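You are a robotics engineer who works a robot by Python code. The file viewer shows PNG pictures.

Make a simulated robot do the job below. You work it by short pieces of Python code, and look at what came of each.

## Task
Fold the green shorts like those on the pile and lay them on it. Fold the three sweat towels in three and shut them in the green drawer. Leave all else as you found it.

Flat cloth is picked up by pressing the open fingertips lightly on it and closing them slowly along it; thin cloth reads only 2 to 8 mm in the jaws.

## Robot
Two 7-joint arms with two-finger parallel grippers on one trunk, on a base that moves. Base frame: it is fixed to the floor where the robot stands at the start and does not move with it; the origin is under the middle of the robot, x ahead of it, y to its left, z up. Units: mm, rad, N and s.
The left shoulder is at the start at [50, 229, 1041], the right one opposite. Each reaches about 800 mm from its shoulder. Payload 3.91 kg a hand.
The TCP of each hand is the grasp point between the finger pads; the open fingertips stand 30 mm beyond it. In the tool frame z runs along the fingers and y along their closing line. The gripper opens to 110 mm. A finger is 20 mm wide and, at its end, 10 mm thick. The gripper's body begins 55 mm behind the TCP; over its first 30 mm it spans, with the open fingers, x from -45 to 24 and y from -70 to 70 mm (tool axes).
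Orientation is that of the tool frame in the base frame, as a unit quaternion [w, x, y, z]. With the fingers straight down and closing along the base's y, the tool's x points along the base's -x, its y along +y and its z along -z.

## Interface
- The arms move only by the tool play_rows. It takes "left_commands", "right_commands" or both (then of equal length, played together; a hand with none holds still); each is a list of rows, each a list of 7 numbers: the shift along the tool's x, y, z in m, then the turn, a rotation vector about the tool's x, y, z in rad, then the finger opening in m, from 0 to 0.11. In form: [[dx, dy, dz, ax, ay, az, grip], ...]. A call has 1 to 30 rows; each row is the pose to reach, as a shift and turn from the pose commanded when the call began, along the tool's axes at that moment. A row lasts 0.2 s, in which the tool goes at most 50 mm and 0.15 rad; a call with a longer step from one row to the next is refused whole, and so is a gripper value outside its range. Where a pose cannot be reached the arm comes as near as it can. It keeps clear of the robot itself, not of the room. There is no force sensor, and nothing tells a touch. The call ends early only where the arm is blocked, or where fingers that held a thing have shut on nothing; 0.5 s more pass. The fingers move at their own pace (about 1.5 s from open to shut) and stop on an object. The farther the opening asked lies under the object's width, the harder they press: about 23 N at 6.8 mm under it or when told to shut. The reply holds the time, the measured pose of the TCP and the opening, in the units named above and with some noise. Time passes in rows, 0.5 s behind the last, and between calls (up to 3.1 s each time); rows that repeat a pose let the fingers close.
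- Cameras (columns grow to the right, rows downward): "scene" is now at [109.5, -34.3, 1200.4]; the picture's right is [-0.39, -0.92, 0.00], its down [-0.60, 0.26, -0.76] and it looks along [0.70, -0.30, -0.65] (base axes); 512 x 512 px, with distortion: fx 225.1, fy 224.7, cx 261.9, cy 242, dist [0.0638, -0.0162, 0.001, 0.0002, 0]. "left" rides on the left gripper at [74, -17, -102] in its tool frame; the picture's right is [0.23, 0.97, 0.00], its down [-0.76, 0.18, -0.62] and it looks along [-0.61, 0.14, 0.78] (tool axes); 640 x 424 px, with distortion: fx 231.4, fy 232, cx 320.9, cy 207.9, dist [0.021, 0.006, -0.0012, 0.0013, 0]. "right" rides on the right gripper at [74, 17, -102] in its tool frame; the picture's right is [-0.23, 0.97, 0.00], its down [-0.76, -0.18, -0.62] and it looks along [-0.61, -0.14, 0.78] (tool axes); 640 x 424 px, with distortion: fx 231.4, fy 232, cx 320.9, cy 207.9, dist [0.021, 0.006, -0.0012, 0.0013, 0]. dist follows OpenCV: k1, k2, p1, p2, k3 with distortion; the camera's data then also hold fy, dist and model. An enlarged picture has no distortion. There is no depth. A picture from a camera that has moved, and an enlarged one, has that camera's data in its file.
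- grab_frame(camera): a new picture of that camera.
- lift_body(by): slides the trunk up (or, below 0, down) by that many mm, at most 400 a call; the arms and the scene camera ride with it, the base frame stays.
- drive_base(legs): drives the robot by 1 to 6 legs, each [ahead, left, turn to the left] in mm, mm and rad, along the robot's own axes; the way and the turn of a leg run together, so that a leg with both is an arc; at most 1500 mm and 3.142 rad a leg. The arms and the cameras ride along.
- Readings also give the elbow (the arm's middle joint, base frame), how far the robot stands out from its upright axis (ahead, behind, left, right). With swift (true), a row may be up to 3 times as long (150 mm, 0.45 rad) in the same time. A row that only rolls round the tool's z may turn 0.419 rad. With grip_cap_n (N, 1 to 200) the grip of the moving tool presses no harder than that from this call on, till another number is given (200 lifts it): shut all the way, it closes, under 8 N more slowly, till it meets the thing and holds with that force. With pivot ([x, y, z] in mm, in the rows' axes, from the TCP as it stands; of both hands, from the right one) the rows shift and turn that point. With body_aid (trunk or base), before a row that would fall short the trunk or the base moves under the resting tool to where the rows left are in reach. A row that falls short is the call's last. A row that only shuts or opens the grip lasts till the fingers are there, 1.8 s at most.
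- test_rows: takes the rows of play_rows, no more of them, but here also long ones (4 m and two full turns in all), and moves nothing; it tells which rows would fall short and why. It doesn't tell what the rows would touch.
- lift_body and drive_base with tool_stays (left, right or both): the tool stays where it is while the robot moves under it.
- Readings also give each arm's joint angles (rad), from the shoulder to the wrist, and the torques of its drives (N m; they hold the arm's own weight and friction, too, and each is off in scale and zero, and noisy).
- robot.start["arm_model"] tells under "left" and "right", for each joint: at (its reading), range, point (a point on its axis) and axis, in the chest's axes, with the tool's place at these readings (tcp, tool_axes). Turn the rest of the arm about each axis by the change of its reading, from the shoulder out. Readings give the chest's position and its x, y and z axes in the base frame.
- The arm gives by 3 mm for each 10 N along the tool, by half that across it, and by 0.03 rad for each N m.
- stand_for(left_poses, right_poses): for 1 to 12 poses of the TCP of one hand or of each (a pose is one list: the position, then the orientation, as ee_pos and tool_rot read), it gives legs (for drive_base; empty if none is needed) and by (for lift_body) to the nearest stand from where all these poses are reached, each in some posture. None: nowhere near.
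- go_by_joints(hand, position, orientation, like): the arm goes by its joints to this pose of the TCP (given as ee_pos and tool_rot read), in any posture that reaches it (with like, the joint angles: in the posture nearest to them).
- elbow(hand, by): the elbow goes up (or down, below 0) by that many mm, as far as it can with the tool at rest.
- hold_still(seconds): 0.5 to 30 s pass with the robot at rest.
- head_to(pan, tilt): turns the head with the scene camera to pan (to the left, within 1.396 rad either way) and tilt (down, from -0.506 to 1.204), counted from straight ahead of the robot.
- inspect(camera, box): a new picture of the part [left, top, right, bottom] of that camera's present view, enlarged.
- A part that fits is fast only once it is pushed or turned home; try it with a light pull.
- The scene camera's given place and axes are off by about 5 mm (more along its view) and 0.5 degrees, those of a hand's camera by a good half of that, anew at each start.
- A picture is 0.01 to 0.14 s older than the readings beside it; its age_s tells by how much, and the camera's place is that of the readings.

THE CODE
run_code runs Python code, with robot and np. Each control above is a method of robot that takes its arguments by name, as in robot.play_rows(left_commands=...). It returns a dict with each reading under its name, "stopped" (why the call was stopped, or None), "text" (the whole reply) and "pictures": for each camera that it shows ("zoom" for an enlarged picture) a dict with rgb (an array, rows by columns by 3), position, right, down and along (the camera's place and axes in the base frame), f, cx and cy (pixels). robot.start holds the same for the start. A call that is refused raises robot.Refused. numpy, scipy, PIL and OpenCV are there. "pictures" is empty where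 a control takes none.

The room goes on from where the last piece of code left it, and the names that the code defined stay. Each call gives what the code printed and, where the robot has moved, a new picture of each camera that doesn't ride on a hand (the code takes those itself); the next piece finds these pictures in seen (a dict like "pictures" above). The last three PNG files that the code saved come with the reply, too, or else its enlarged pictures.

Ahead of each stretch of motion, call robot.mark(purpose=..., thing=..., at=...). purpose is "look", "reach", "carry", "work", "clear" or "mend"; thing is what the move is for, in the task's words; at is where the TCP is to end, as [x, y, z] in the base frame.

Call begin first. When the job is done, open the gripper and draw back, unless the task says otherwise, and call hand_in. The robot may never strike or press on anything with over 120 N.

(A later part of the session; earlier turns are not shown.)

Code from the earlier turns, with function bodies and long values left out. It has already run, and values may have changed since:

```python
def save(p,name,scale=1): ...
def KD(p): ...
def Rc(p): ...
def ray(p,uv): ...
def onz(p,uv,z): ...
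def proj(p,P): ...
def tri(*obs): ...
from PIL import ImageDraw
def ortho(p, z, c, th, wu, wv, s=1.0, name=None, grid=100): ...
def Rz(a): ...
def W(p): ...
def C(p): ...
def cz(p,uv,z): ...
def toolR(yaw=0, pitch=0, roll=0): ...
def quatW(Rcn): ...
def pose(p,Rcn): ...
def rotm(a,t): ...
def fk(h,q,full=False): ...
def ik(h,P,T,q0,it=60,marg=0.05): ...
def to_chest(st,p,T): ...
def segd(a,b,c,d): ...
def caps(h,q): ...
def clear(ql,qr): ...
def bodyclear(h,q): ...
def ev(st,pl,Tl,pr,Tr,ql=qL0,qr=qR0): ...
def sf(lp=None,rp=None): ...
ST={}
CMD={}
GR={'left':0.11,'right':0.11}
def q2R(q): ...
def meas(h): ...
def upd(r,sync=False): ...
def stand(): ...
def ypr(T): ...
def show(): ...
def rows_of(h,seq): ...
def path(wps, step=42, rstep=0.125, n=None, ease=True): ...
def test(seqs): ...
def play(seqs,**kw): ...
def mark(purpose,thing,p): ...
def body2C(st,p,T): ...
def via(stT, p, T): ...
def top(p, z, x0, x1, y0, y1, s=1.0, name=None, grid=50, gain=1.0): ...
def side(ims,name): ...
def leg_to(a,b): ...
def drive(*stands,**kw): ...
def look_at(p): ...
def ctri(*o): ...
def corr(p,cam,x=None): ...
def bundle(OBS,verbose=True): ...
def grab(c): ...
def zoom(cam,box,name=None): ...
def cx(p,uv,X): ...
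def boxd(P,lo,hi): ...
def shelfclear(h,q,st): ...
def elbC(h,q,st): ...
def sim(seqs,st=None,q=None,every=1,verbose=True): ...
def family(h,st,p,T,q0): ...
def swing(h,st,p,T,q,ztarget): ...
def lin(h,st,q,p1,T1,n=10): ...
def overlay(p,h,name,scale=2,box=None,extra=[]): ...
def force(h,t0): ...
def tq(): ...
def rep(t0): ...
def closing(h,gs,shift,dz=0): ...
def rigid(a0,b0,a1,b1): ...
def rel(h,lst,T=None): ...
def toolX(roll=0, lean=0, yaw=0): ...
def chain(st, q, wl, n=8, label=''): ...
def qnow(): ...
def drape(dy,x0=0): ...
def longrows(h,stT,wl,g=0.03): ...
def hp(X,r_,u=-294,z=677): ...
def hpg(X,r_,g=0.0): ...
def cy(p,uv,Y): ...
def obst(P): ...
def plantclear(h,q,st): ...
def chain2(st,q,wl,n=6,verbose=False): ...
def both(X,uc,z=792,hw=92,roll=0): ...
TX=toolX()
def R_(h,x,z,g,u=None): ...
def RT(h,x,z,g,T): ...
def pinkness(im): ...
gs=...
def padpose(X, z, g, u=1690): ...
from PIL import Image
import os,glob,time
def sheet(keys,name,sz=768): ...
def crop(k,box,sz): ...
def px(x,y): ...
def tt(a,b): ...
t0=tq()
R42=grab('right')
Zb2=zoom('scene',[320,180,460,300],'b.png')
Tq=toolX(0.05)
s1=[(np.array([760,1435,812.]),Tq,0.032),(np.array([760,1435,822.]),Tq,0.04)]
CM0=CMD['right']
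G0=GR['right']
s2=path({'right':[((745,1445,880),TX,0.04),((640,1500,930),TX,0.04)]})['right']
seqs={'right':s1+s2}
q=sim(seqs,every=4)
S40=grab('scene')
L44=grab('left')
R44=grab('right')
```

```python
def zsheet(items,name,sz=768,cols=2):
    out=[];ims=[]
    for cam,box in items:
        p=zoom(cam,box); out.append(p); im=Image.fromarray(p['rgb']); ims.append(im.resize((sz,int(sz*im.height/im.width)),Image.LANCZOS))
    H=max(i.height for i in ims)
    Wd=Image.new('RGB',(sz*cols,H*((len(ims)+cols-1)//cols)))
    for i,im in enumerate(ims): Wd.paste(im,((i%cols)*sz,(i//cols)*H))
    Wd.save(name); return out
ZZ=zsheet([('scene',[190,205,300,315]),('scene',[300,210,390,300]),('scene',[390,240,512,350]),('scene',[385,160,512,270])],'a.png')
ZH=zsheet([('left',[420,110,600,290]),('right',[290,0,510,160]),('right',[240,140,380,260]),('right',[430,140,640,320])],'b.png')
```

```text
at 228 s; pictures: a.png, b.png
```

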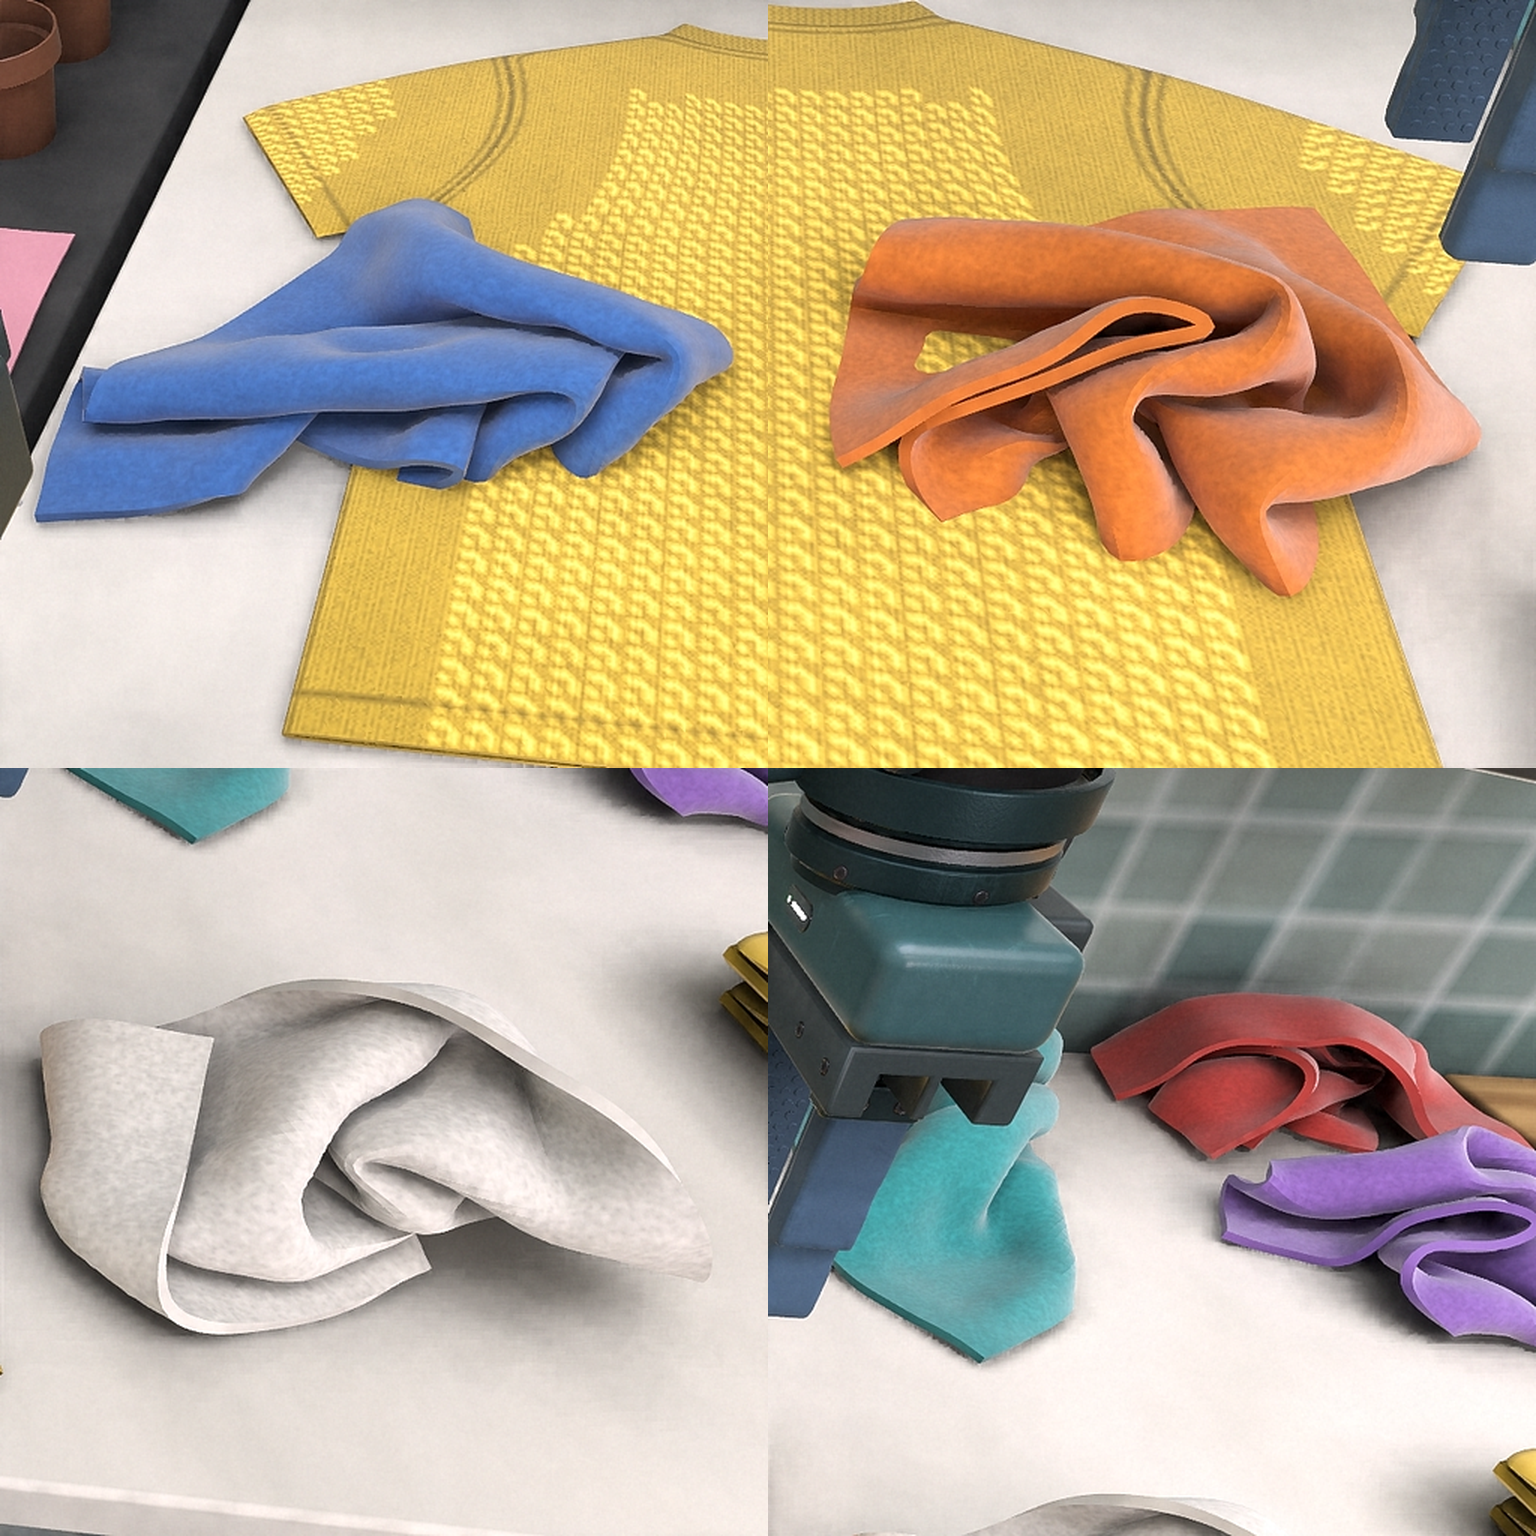

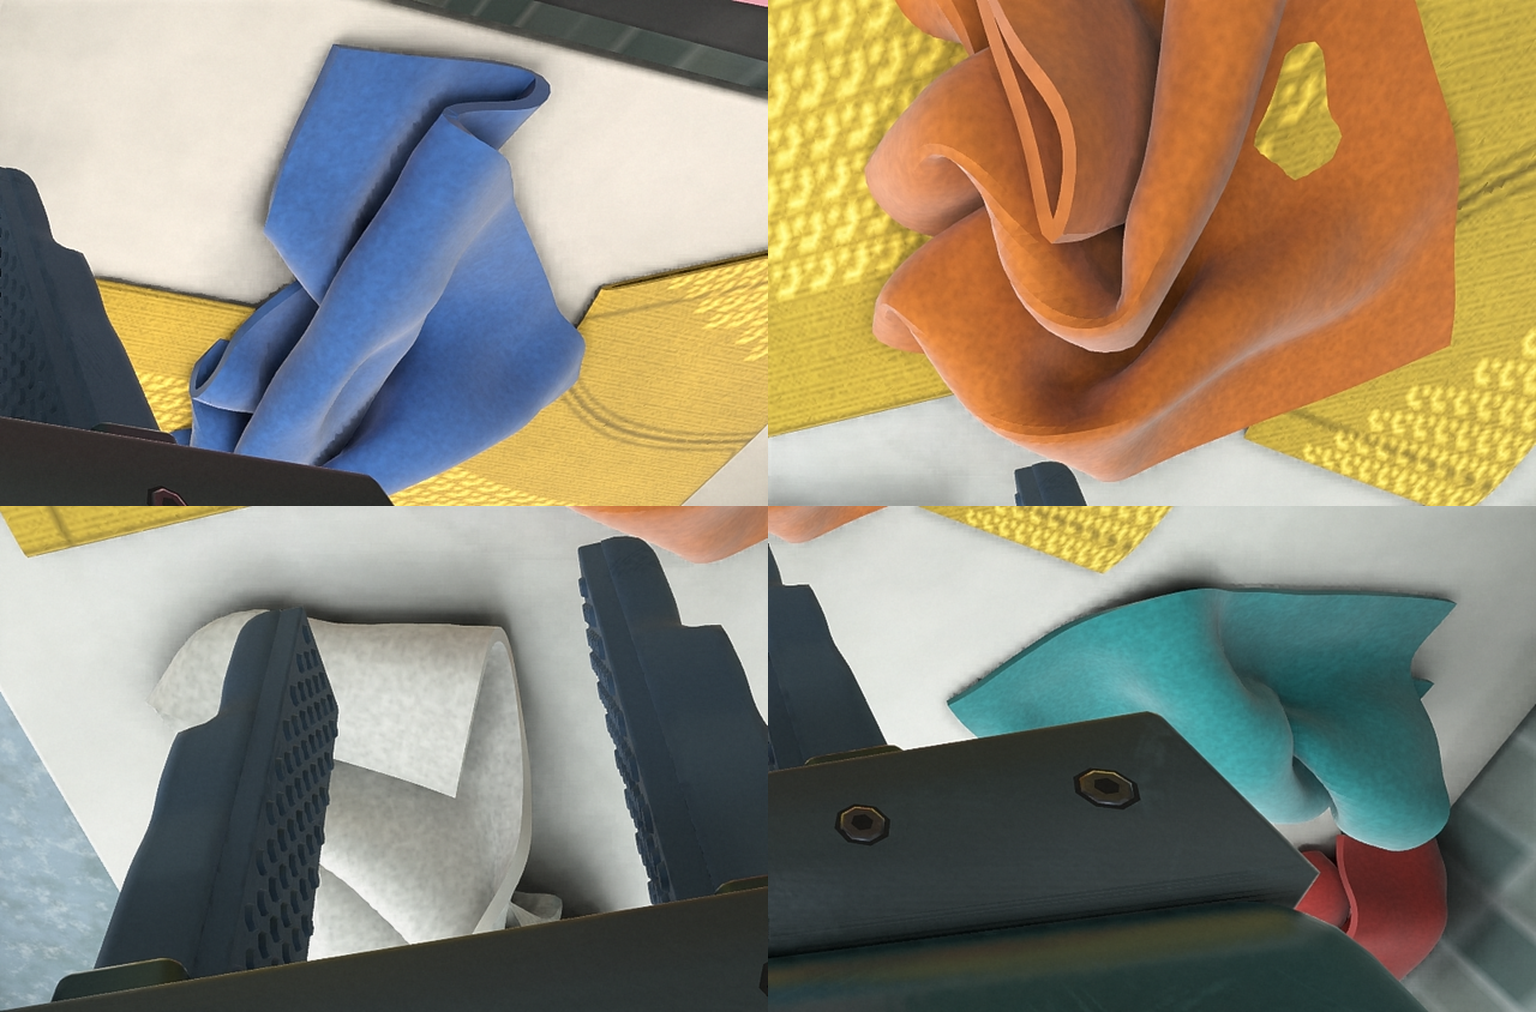

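```python
def T2v(p1,a,p2,b,sz=768):
    k1=p1['rgb'].shape[1]/sz;k2=p2['rgb'].shape[1]/sz
    return ctri((p1,((a[0]+.5)*k1-.5,(a[1]+.5)*k1-.5)),(p2,((b[0]+.5)*k2-.5,(b[1]+.5)*k2-.5)))
for n,a_,b_ in [('A',(37,516),(333,45)),('kink',(238,495),(266,235)),('Btip',(398,478),(218,340)),('curlfront',(450,487),(190,385)),('curltop',(463,462),(200,400)),('junc',(480,405),(250,410)),('loopL',(84,368),(545,85)),('Tcorner',(317,237),(603,287))]:
    print(n,T2v(ZZ[0],a_,ZH[0],b_))
Z2_=zsheet([('scene',[228,245,278,295]),('left',[425,215,495,280]),('scene',[190,245,240,295]),('left',[455,115,575,225])],'a.png')
```

```text
A (array([ 700.2, 1549.3,  766.2]), [1.6, 1.6])
kink (array([ 718.9, 1480.7,  768.8]), [3.2, 3.2])
Btip (array([ 733.8, 1425.4,  767.9]), [2.2, 2.2])
curlfront (array([ 726.8, 1405. ,  776. ]), [4.0, 4.0])
curltop (array([ 732.8, 1401.3,  781.3]), [2.9, 2.9])
junc (array([ 760.5, 1399.2,  781.2]), [1.5, 1.5])
loopL (array([ 768.2, 1554.5,  774.4]), [1.4, 1.4])
Tcorner (array([ 871.3, 1486.8,  767. ]), [2.8, 2.8])
at 228 s; pictures: a.png
```

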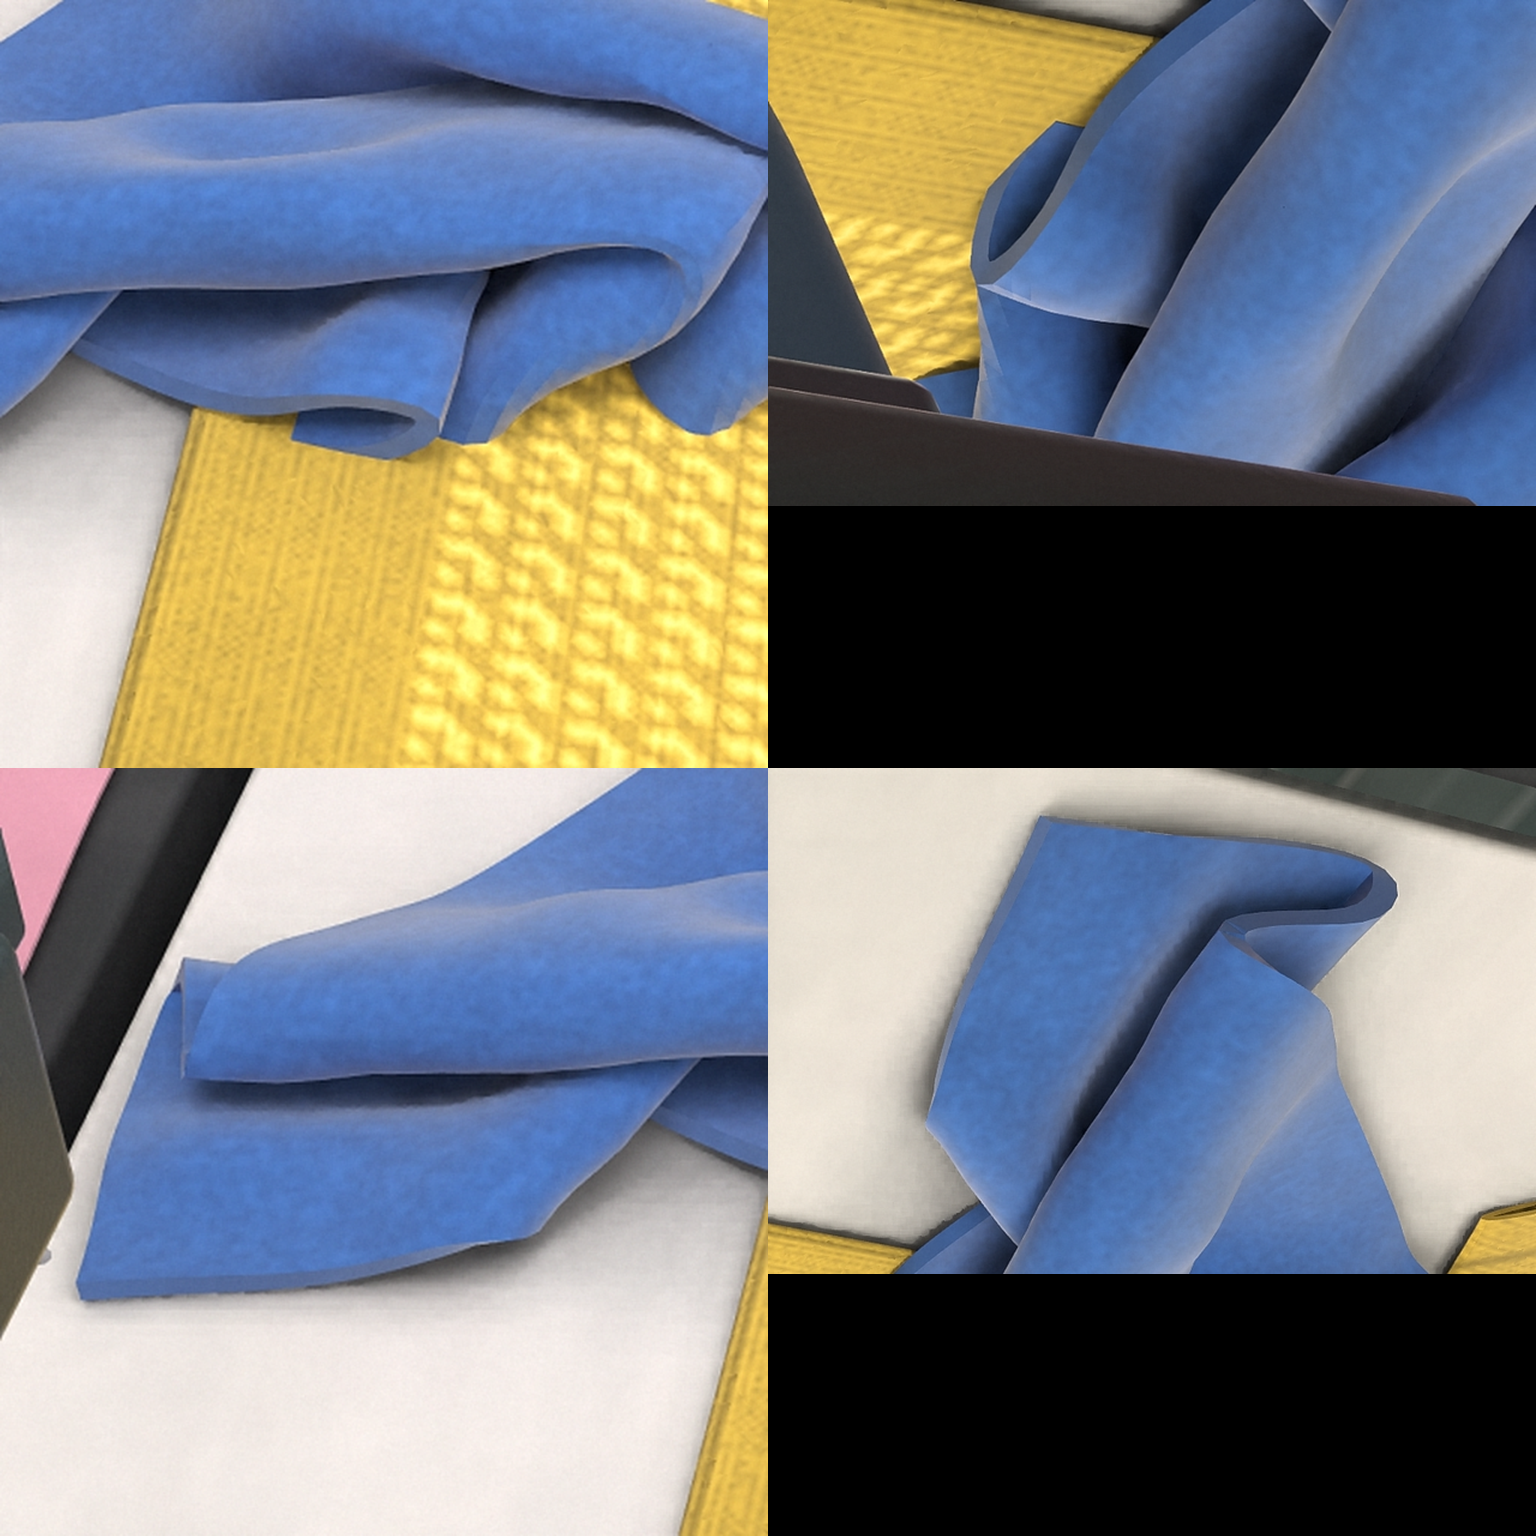

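```python
TA=toolX(0.08)
mark('reach','blue sweat towel, near-left corner',(716,1534,790))
seqs=path({'left':[((670,1528,855),toolX(0.05),0.046),((714,1534,808),TA,0.046)]},step=35)
print('every row' in test(seqs)['text']); q=sim(seqs,every=10)
r=play(seqs)
L45=grab('left'); overlay(L45,'left','l.png',scale=3,box=(200,60,460,280))
Za_=zoom('scene',[170,215,260,305],'a.png')
print(meas('left'))
```

```text
every row is in reach
True
0 {'left': 0} arms 279 shelf 327 body 178 292 elbL [ 460.8 1790.5 1094.6] elbR [ 533.8  939.3 1112.6]
6 {'left': 0} arms 251 shelf 232 body 299 292 elbL [ 506.7 1755.4 1064.6] elbR [ 533.8  939.3 1112.6]
(array([ 714.7, 1533.9,  807.5]), array([[ 0. ,  1. ,  0.1],
       [ 1. , -0. ,  0. ],
       [ 0. ,  0.1, -1. ]]))
at 230 s; pictures: scene, l.png, a.png
```

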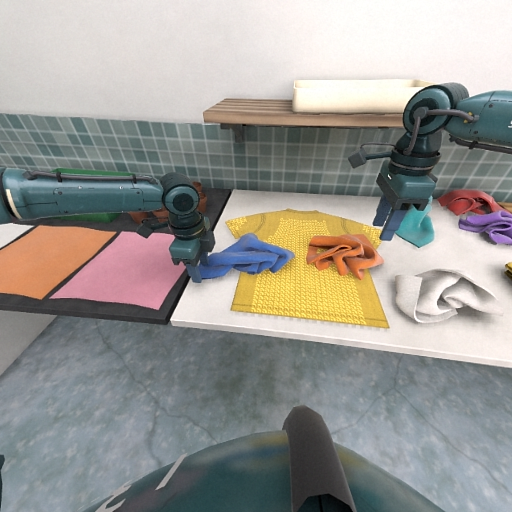

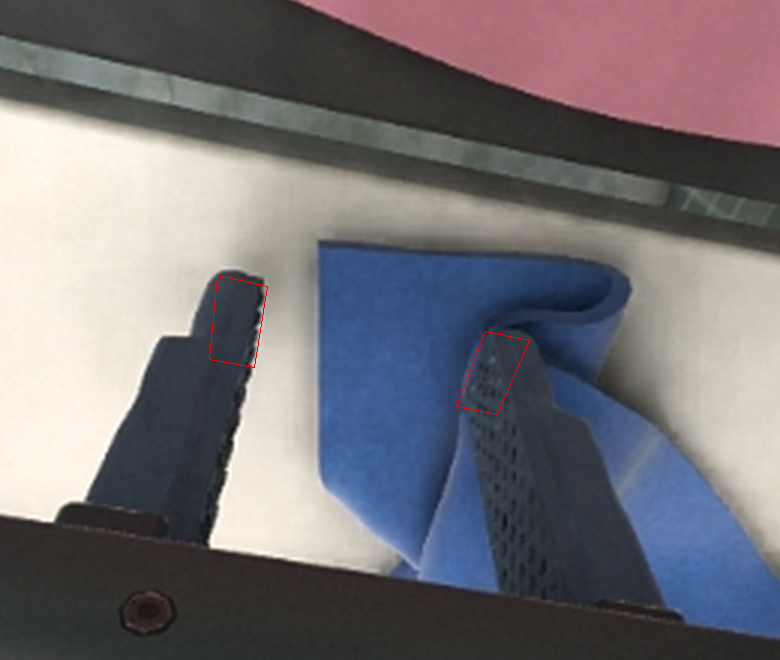

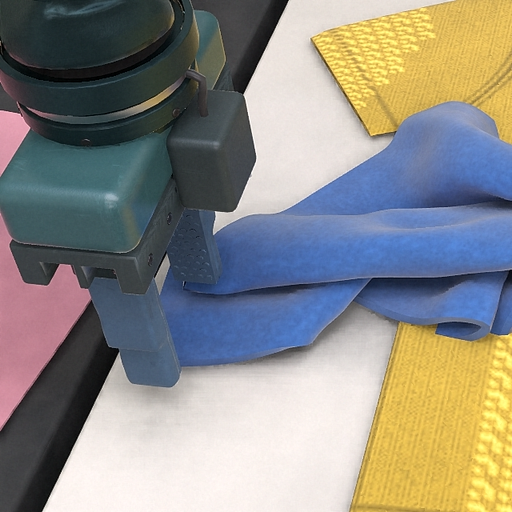

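```python
def o2p(x,y,box=(200,60),s=3): return (box[0]+(x+.5)/s-.5,box[1]+(y+.5)/s-.5)
print('A',ctri((L45,o2p(319,241)),(L44,None)) if False else cz(L45,o2p(319,241),762),cz(L45,o2p(319,241),766))
k=ZH[0]['rgb'].shape[1]/768
print('A tri',ctri((L45,o2p(319,241)),(ZH[0],(333*k,45*k))))
print('kink tri',ctri((L45,o2p(321,482)),(ZH[0],(266*k,235*k))))
print('fold front',ctri((L45,o2p(485,332)),(ZH[0],(445*k,110*k))))
print('loop',ctri((L45,o2p(631,288)),(ZH[0],(550*k,90*k))))
```

```text
A [ 703.6 1549.7  762. ] [ 703.2 1551.4  766. ]
A tri (array([ 703.7, 1549.4,  763.6]), [1.0, 1.0])
kink tri (array([ 716.9, 1485. ,  772.2]), [3.6, 3.6])
fold front (array([ 741.7, 1541.7,  777.4]), [1.1, 1.1])
loop (array([ 771.4, 1555.2,  774.6]), [2.1, 2.1])
at 230 s; pictures: none, as the robot has not moved
```

```python
t0=tq()
seqs={'left':[(np.array([710,1535,806.]),TA,0.038),(np.array([710,1535,799.]),TA,0.038),(np.array([712,1535,794.]),TA,0.04),(np.array([716,1535,791.]),TA,0.044),(np.array([716,1535,790.]),TA,0.044)]}
r=play(seqs); rep(t0)
L46=grab('left'); overlay(L46,'left','l.png',scale=3,box=(200,60,460,280))
Za_=zoom('scene',[170,225,250,305],'a.png')
```

```text
left cmd [ 716. 1535.  790.] err [ 0.1 -1.1  4.6] ypr [-1.57, 0.0, 0.083] F [-0.2 -1.6  8.5] open 43.8 [8.73, -0.33, 3.93, -0.43, -0.17, 0.15, -0.06]
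right cmd [ 762.3 1135.4  928.6] err [-0.5 -0.4  0.4] ypr [-1.564, -0.004, 0.001] F [ 0.3 -0.   0.3] open 40.3 [18.77, -0.94, 8.48, -1.45, 0.03, -0.09, 0.04]
at 231 s; pictures: scene, l.png, a.png
```

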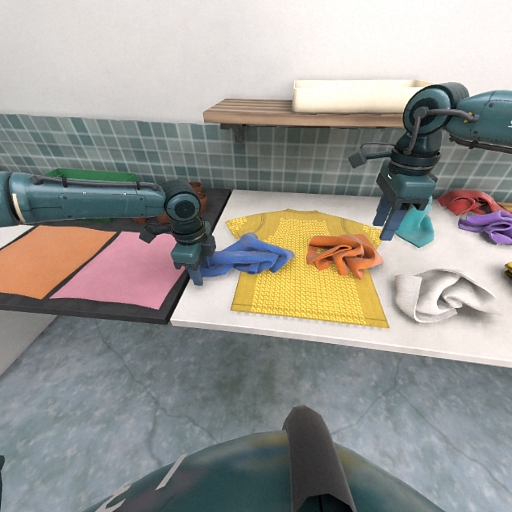

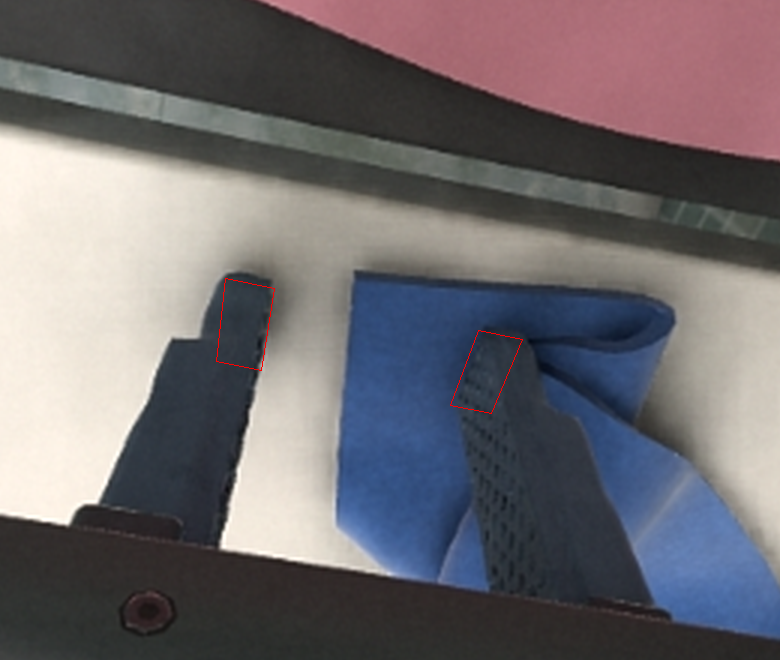

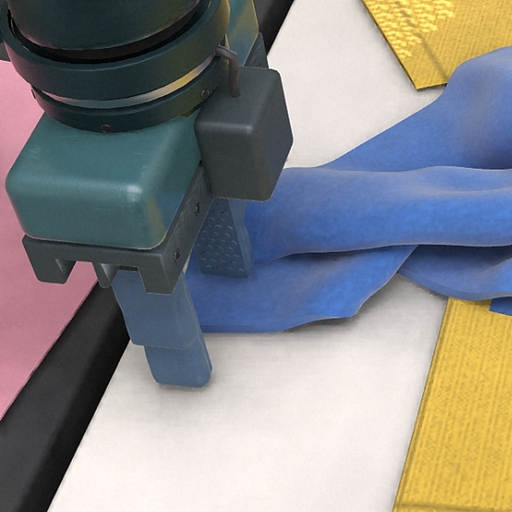

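```python
t0=tq()
gs=[0.04,0.035,0.03,0.025,0.02,0.015,0.008,0.0,0.0]
seqs={'left':[(np.array([716,1535,791.5]),TA,g) for g in gs]}
r=play(seqs); rep(t0)
L47=grab('left'); overlay(L47,'left','l.png',scale=3,box=(200,60,460,280))
Za_=zoom('scene',[170,225,250,305],'a.png')
```

```text
left cmd [ 716.  1535.   791.5] err [ 1.  -1.1  3.9] ypr [-1.573, 0.006, 0.081] F [ 1.2 -0.7 -1.9] open 4.3 [9.49, -0.36, 3.9, -0.48, 0.12, -0.23, -0.09]
right cmd [ 762.3 1135.4  928.6] err [-0.2 -0.5  0.1] ypr [-1.564, -0.006, -0.001] F [ 0.2  0.2 -1.2] open 40.3 [19.42, -0.9, 8.62, -1.53, 0.02, -0.07, 0.05]
at 235 s; pictures: scene, l.png, a.png
```

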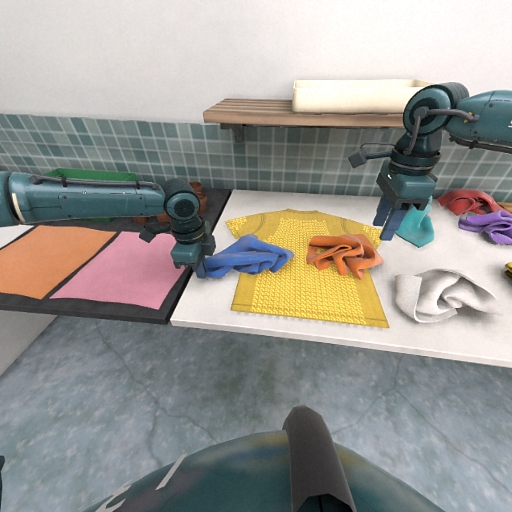

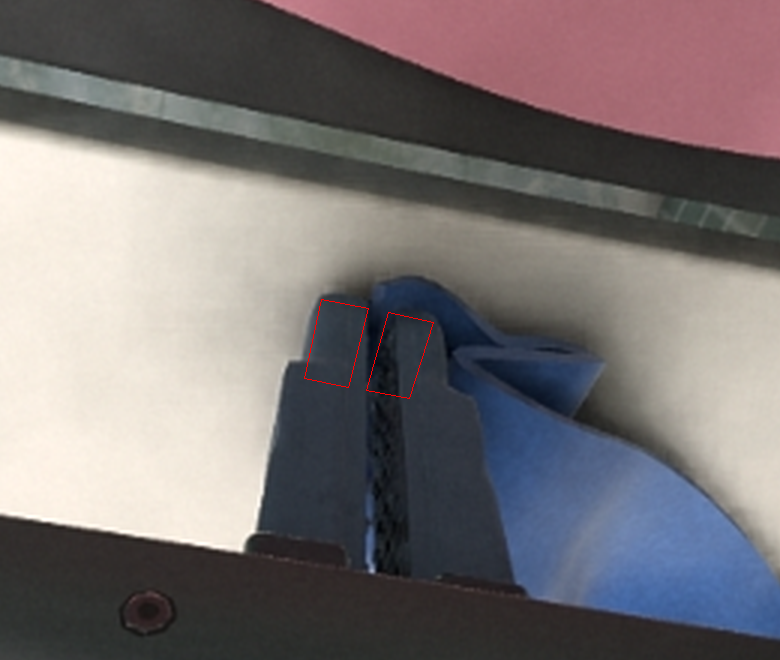

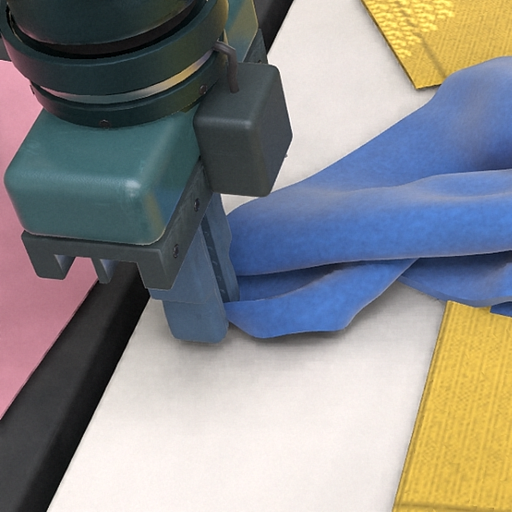

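```python
mark('work','blue sweat towel, spread its front edge',(690,1690,870))
seqs=path({'left':[((712,1545,825),TA,0),((700,1610,860),TA,0),((690,1690,870),TA,0)]},step=25)
print('every row' in test(seqs)['text']); q=sim(seqs,every=20); print(plantclear('left',q['left'],stand()))
r=play(seqs); print(ST['left_opening'])
L48=grab('left'); Image.fromarray(L48['rgb']).resize((1280,848)).save('l.png')
Za_=zoom('scene',[110,180,290,330]); Image.fromarray(Za_['rgb']).resize((1024,1024),Image.LANCZOS).save('a.png')
```

```text
every row is in reach
True
0 {'left': 0} arms 253 shelf 233 body 301 292 elbL [ 504.9 1756.5 1062.9] elbR [ 533.4  939.3 1112.4]
9 {'left': 0} arms 338 shelf 290 body 342 292 elbL [ 407.6 1827.8 1066.7] elbR [ 533.4  939.3 1112.4]
285.2898190477211
4.2
at 237 s; pictures: scene, l.png, a.png
```

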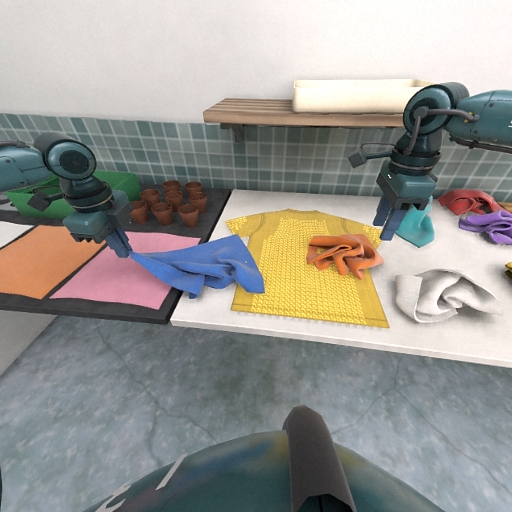

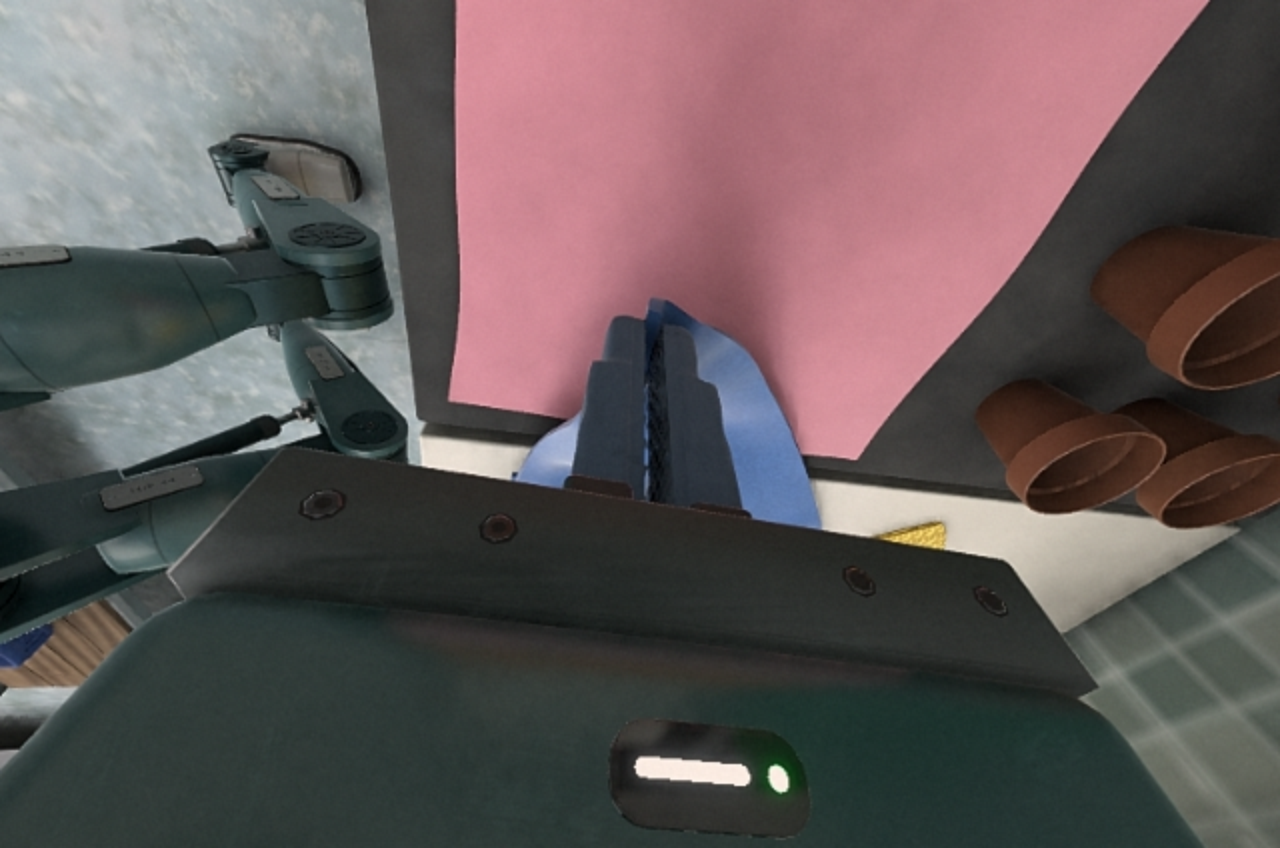

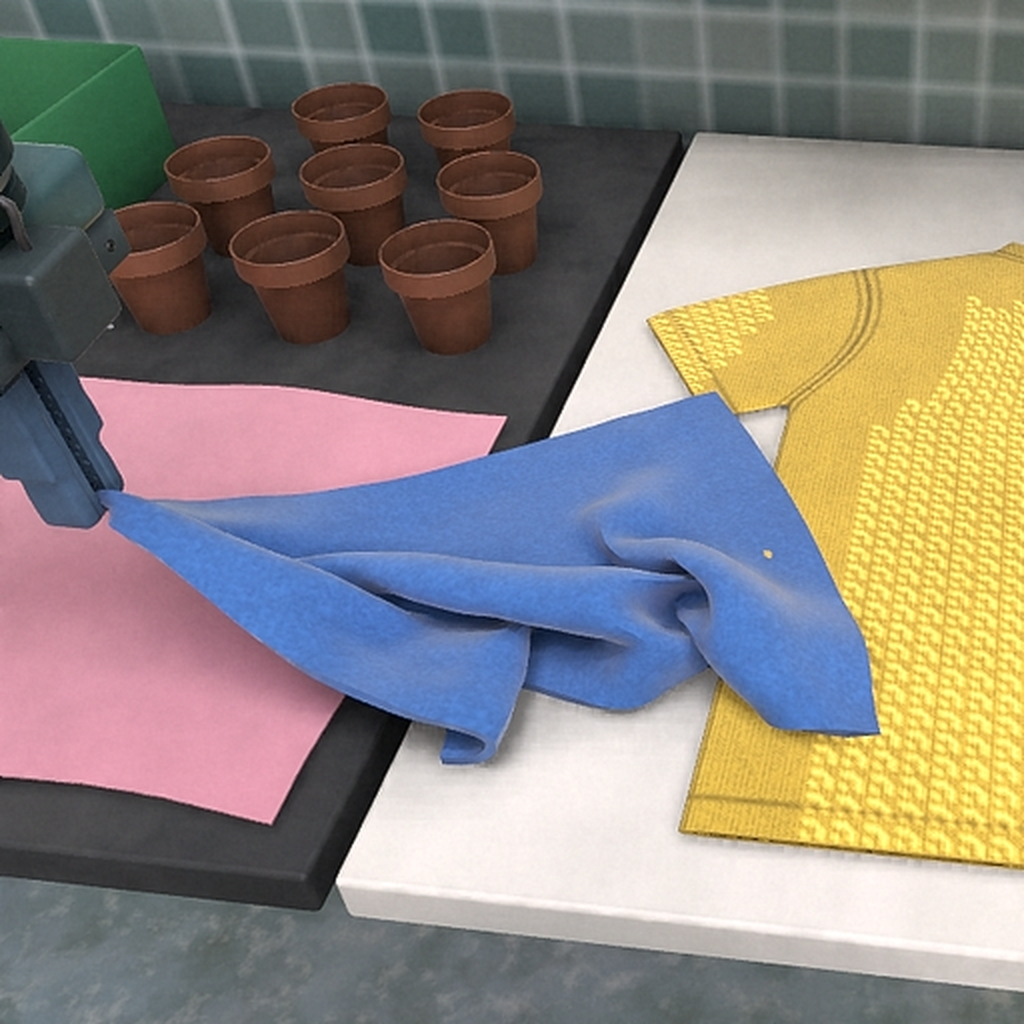

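```python
ZA=Za_
def pz(p,xy,z,sz=1024):
    k=p['rgb'].shape[1]/sz; return cz(p,((xy[0]+.5)*k-.5,(xy[1]+.5)*k-.5),z)
pD=pz(ZA,(719,393),766);pC=pz(ZA,(879,730),766)
print(pD,pC,np.linalg.norm(pD-pC),[pz(ZA,x,766) for x in [(770,460),(830,570),(860,625),(772,722),(620,420),(443,758)]],pz(ZA,(682,829),764),pz(ZA,(737,413),764))
top(ZA,766,600,950,1300,1750,s=0.5,name='a.png')
```

```text
[ 891.6 1484.9  766. ] [ 678.  1373.2  766. ] 241.05258567731084 [array([ 839.6, 1447.5,  766. ]), array([ 765.7, 1406.1,  766. ]), array([ 733.7, 1388.2,  766. ]), array([ 676.5, 1416.6,  766. ]), array([ 861.9, 1531.2,  766. ]), array([ 642.5, 1541.7,  766. ])] [ 623.9 1441.3  764. ] [ 878.1 1472.5  764. ]
at 237 s; pictures: a.png
```

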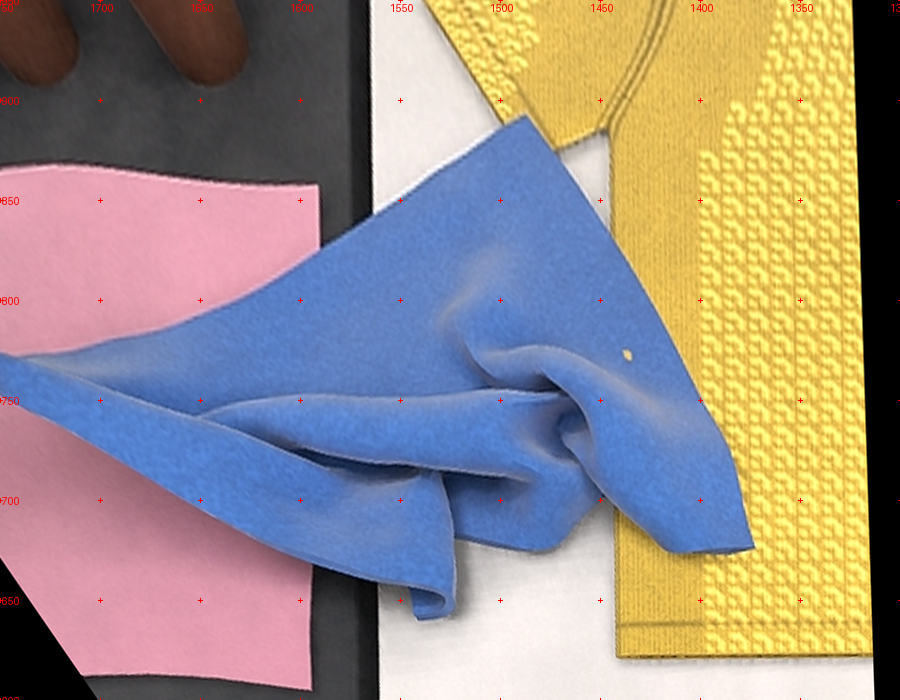

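```python
def seg(h,start,wps,**kw):
    c,g=CMD[h],GR[h]
    if start is not None: CMD[h]=(np.array(start[0],float),start[1]);GR[h]=start[2]
    try: return path({h:wps},**kw)[h]
    finally: CMD[h]=c;GR[h]=g
def seg2(starts,wps,**kw):
    c,g=dict(CMD),dict(GR)
    for h,s in starts.items(): CMD[h]=(np.array(s[0],float),s[1]);GR[h]=s[2]
    try: return path(wps,**kw)
    finally: CMD.update(c);GR.update(g)
def P3(*a): return np.array(a,float)
def simsum(seqs,st=None,q=None):
    st=st or stand();q=dict(q) if q else qnow()
    n=len(next(iter(seqs.values())));m=dict(err=0,arms=1e9,shL=1e9,shR=1e9,bL=1e9,bR=1e9)
    for i in range(n):
        for h,s in seqs.items():
            q[h],e,e2=ik(h,*to_chest(st,s[i][0],s[i][1]),q[h]);m['err']=max(m['err'],e)
        m['arms']=min(m['arms'],clear(q['left'],q['right']));m['shL']=min(m['shL'],shelfclear('left',q['left'],st));m['shR']=min(m['shR'],shelfclear('right',q['right'],st))
        m['bL']=min(m['bL'],bodyclear('left',q['left']));m['bR']=min(m['bR'],bodyclear('right',q['right']))
    print({k:round(v) for k,v in m.items()},'qL',np.round(q['left'],2).tolist(),'qR',np.round(q['right'],2).tolist(),'elb',elbC('left',q['left'],st),elbC('right',q['right'],st))
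    return q
TD=toolX(-0.08,0,np.radians(-54));TC=toolX(-0.08,0,np.radians(-75))
sl=seg('left',None,[((684,1706,815),TA,0)],step=30)
sl+=[(sl[-1][0],TA,0.02),(sl[-1][0]+[0,0,8],TA,0.03)]
sl+=seg('left',sl[-1],[((710,1680,870),toolX(0.05,0,-0.15),0.042),((820,1550,870),toolX(-0.04,0,-0.75),0.042),((872,1489,818),TD,0.042)])
sr=seg('right',None,[((700,1290,900),toolX(-0.04,0,-0.85),0.042),((688,1391,822),TC,0.042)],n=len(sl))
print(len(sl),len(sr))
seqs={'left':sl,'right':sr}
test(seqs); q=simsum(seqs)
print([ (j['range']) for j in robot.start['arm_model']['left']['joints']] if 'joints' in robot.start['arm_model']['left'] else robot.start['arm_model']['left'])
```

```text
17 17
every row is in reach
{'err': 0, 'arms': 30, 'shL': 53, 'shR': 140, 'bL': 226, 'bR': 208} qL [1.58, 0.04, -1.83, 0.34, 1.77, -1.56, -2.22] qR [1.81, 0.01, -1.94, 1.34, -1.19, 1.21, 0.96] elb [ 587.9 1543.5 1024.1] [ 580.6 1108.6 1091.3]
{'at': [1.93173, 0.30613, -1.59715, 1.40586, 1.89351, -1.70065, 1.11893], 'range': [[-1.15192, 2.96706], [-0.40143, 2.56563], [-2.56563, 2.56563], [0.03491, 2.51327], [-2.86234, 2.86234], [-2.00713, 2.00713], [-3.00197, 3.00197]], 'point': [[50.0, 164.6, 0.0], [50.0, 229.0, 0.0], [133.0, 257.0, 31.3], [332.4, 303.4, 106.0], [390.6, 226.9, 125.5], [479.1, 45.2, 153.2], [479.5, 45.0, 98.2]], 'axis': [[0.0, -1.0, 0.0], [-0.3532, 0.0, 0.9356], [-0.8921, -0.3014, -0.3367], [0.3456, 0.0251, -0.938], [-0.4336, 0.8908, -0.136], [-0.8988, -0.4383, -0.0049], [-0.0072, 0.0037, 1.0]], 'slides': [False, False, False, False, False, False, False], 'tcp': [480.5, 44.5, -36.8], 'tool_axes': [[-1.0, -0.0019, -0.0072], [-0.0019, 1.0, -0.0037], [0.0072, -0.0037, -1.0]]}
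at 237 s; pictures: scene
```

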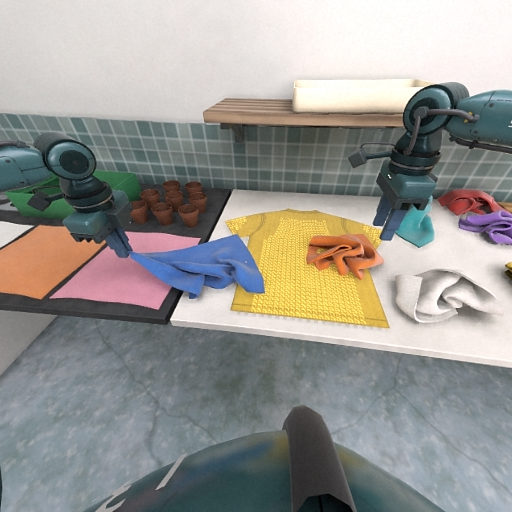

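```python
mark('reach','blue sweat towel, both corners of its short edge',(872,1489,792))
r=play(seqs)
def ov2(name='o.png',box=(200,60,460,280),s=3):
    global Lc,Rc
    Lc=grab('left');Rc=grab('right')
    overlay(Lc,'left','_l.png',scale=s,box=box);overlay(Rc,'right','_r.png',scale=s,box=box)
    a_=Image.open('_l.png').copy();b_=Image.open('_r.png').copy();os.remove('_l.png');os.remove('_r.png')
    Wd=Image.new('RGB',(a_.width*2,a_.height));Wd.paste(a_,(0,0));Wd.paste(b_,(a_.width,0));Wd.save(name)
ov2()
print(meas('left')[0],meas('right')[0])
Za_=zoom('scene',[130,170,310,330]); Image.fromarray(Za_['rgb']).resize((1024,1024),Image.LANCZOS).save('a.png')
```

```text
Traceback (most recent call last):
  File "code127", line 9, in <module>
    ov2()
    ~~~^^
  File "code127", line 6, in ov2
    overlay(Lc,'left','_l.png',scale=s,box=box);overlay(Rc,'right','_r.png',scale=s,box=box)
    ~~~~~~~^^^^^^^^^^^^^^^^^^^^^^^^^^^^^^^^^^^^
  File "code30", line 9, in overlay
    uv=(proj(p,pts)+0.5)*scale-0.5;d.line([tuple(u) for u in uv],fill=(255,0,0))
        ~~~~^^^^^^^
  File "code6", line 18, in proj
    c=(P-p['position'])@Rc(p)
                        ~~^^^
TypeError: 'dict' object is not callable
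at 241 s; pictures: scene
```

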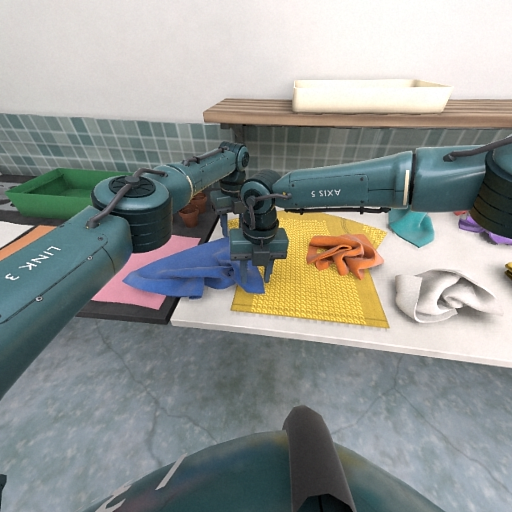

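```python
def Rc(p): return np.array([p['right'],p['down'],p['along']],float).T
def ov2(name='o.png',box=(200,60,460,280),s=3):
    global PL,PR
    PL=grab('left');PR=grab('right')
    overlay(PL,'left','_l.png',scale=s,box=box);overlay(PR,'right','_r.png',scale=s,box=box)
    a_=Image.open('_l.png').copy();b_=Image.open('_r.png').copy();os.remove('_l.png');os.remove('_r.png')
    Wd=Image.new('RGB',(a_.width*2,a_.height));Wd.paste(a_,(0,0));Wd.paste(b_,(a_.width,0));Wd.save(name)
ov2()
print(pz(ZA,(719,393),766))
print(meas('left')[0],meas('right')[0])
Za_=zoom('scene',[130,170,310,330]); Image.fromarray(Za_['rgb']).resize((1024,1024),Image.LANCZOS).save('a.png')
```

```text
[ 891.6 1484.9  766. ]
[ 871.8 1487.8  817.5] [ 687.4 1390.6  822.2]
at 241 s; pictures: o.png, a.png
```

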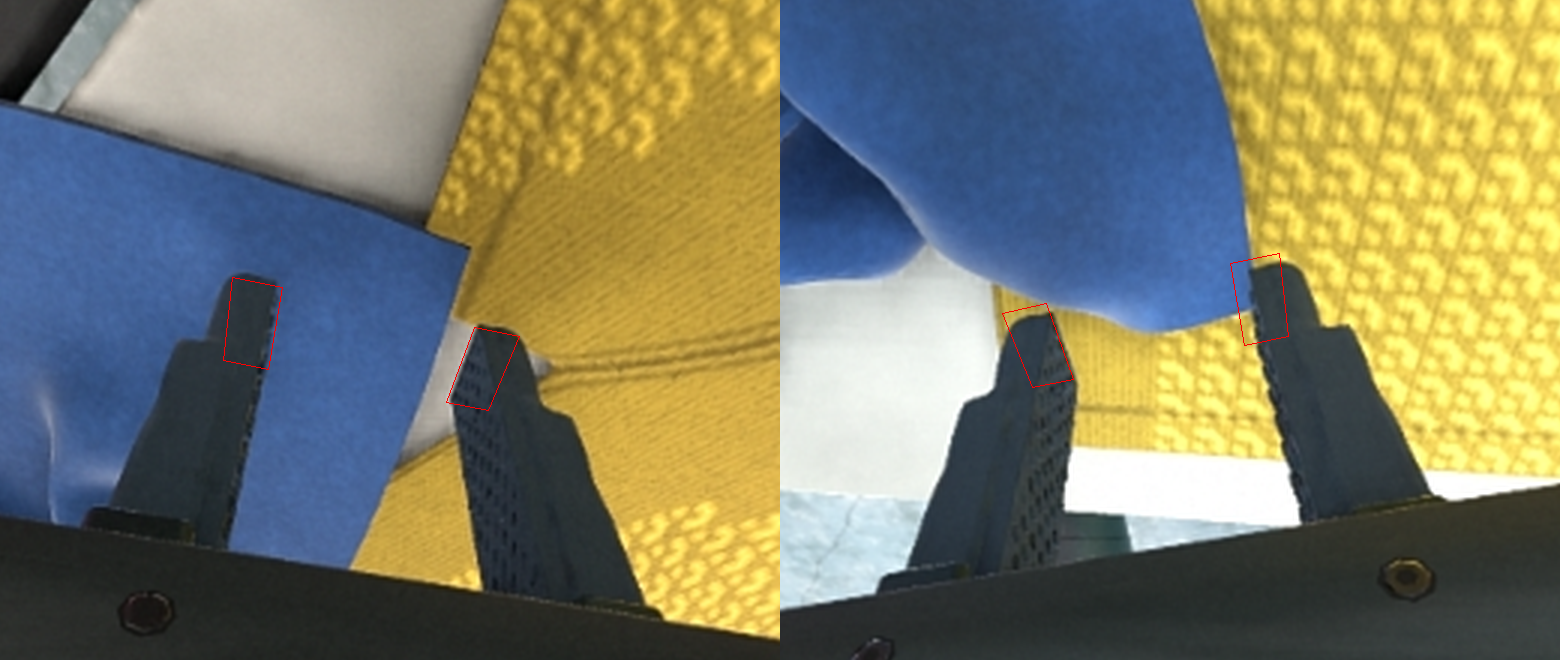

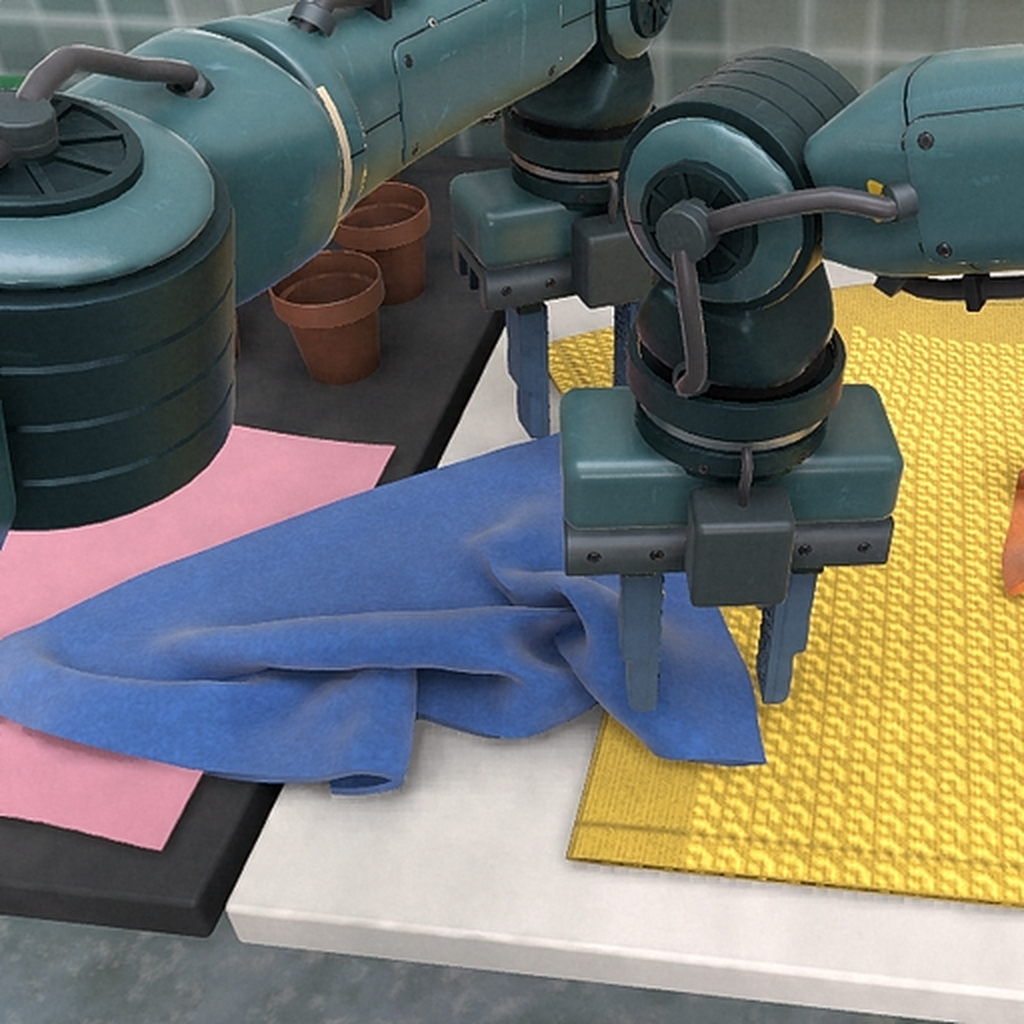

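```python
def foot(p,h,pose,z=766,R=60,s=0.18):
    P,T,g=pose;g=g*500
    x0,x1,y0,y1=P[0]-R,P[0]+R,P[1]-R,P[1]+R
    im=top(p,z,x0,x1,y0,y1,s=s,grid=20);d=ImageDraw.Draw(im)
    for sg in(1,-1):
        pts=[P+T@np.array([x,sg*y,30]) for x,y in[(10,g),(10,g+10),(-10,g+10),(-10,g),(10,g)]]
        d.line([((y1-a[1])/s,(x1-a[0])/s) for a in pts],fill=(0,255,0),width=2)
    return im
def hcat(ims,name):
    Wd=Image.new('RGB',(sum(i.width for i in ims),max(i.height for i in ims)));x=0
    for i in ims: Wd.paste(i,(x,0));x+=i.width
    Wd.save(name)
print(ST['left_opening'],ST['right_opening'])
gl=(P3(872,1489,792),TD,0.042);gr=(P3(688,1391,792),TC,0.042)
hcat([foot(PL,'left',gl),foot(PR,'right',gr)],'a.png')
k=Za_['rgb'].shape[1]/1024
print(ctri((Za_,(764*k,760*k)),(PR,o2p(1253-780,310))), ctri((Za_,(660*k,753*k)),(PR,o2p(1150-780,330))),ctri((ZA,(719*k,393*k)),(PL,o2p(468,247))))
```

```text
41.3 40.3
(array([ 677.4, 1370.4,  765.3]), [3.0, 3.0]) (array([ 671.1, 1404. ,  770.5]), [10.6, 10.6]) (array([ 895.1, 1485.9,  762.8]), [0.3, 0.3])
at 241 s; pictures: a.png
```

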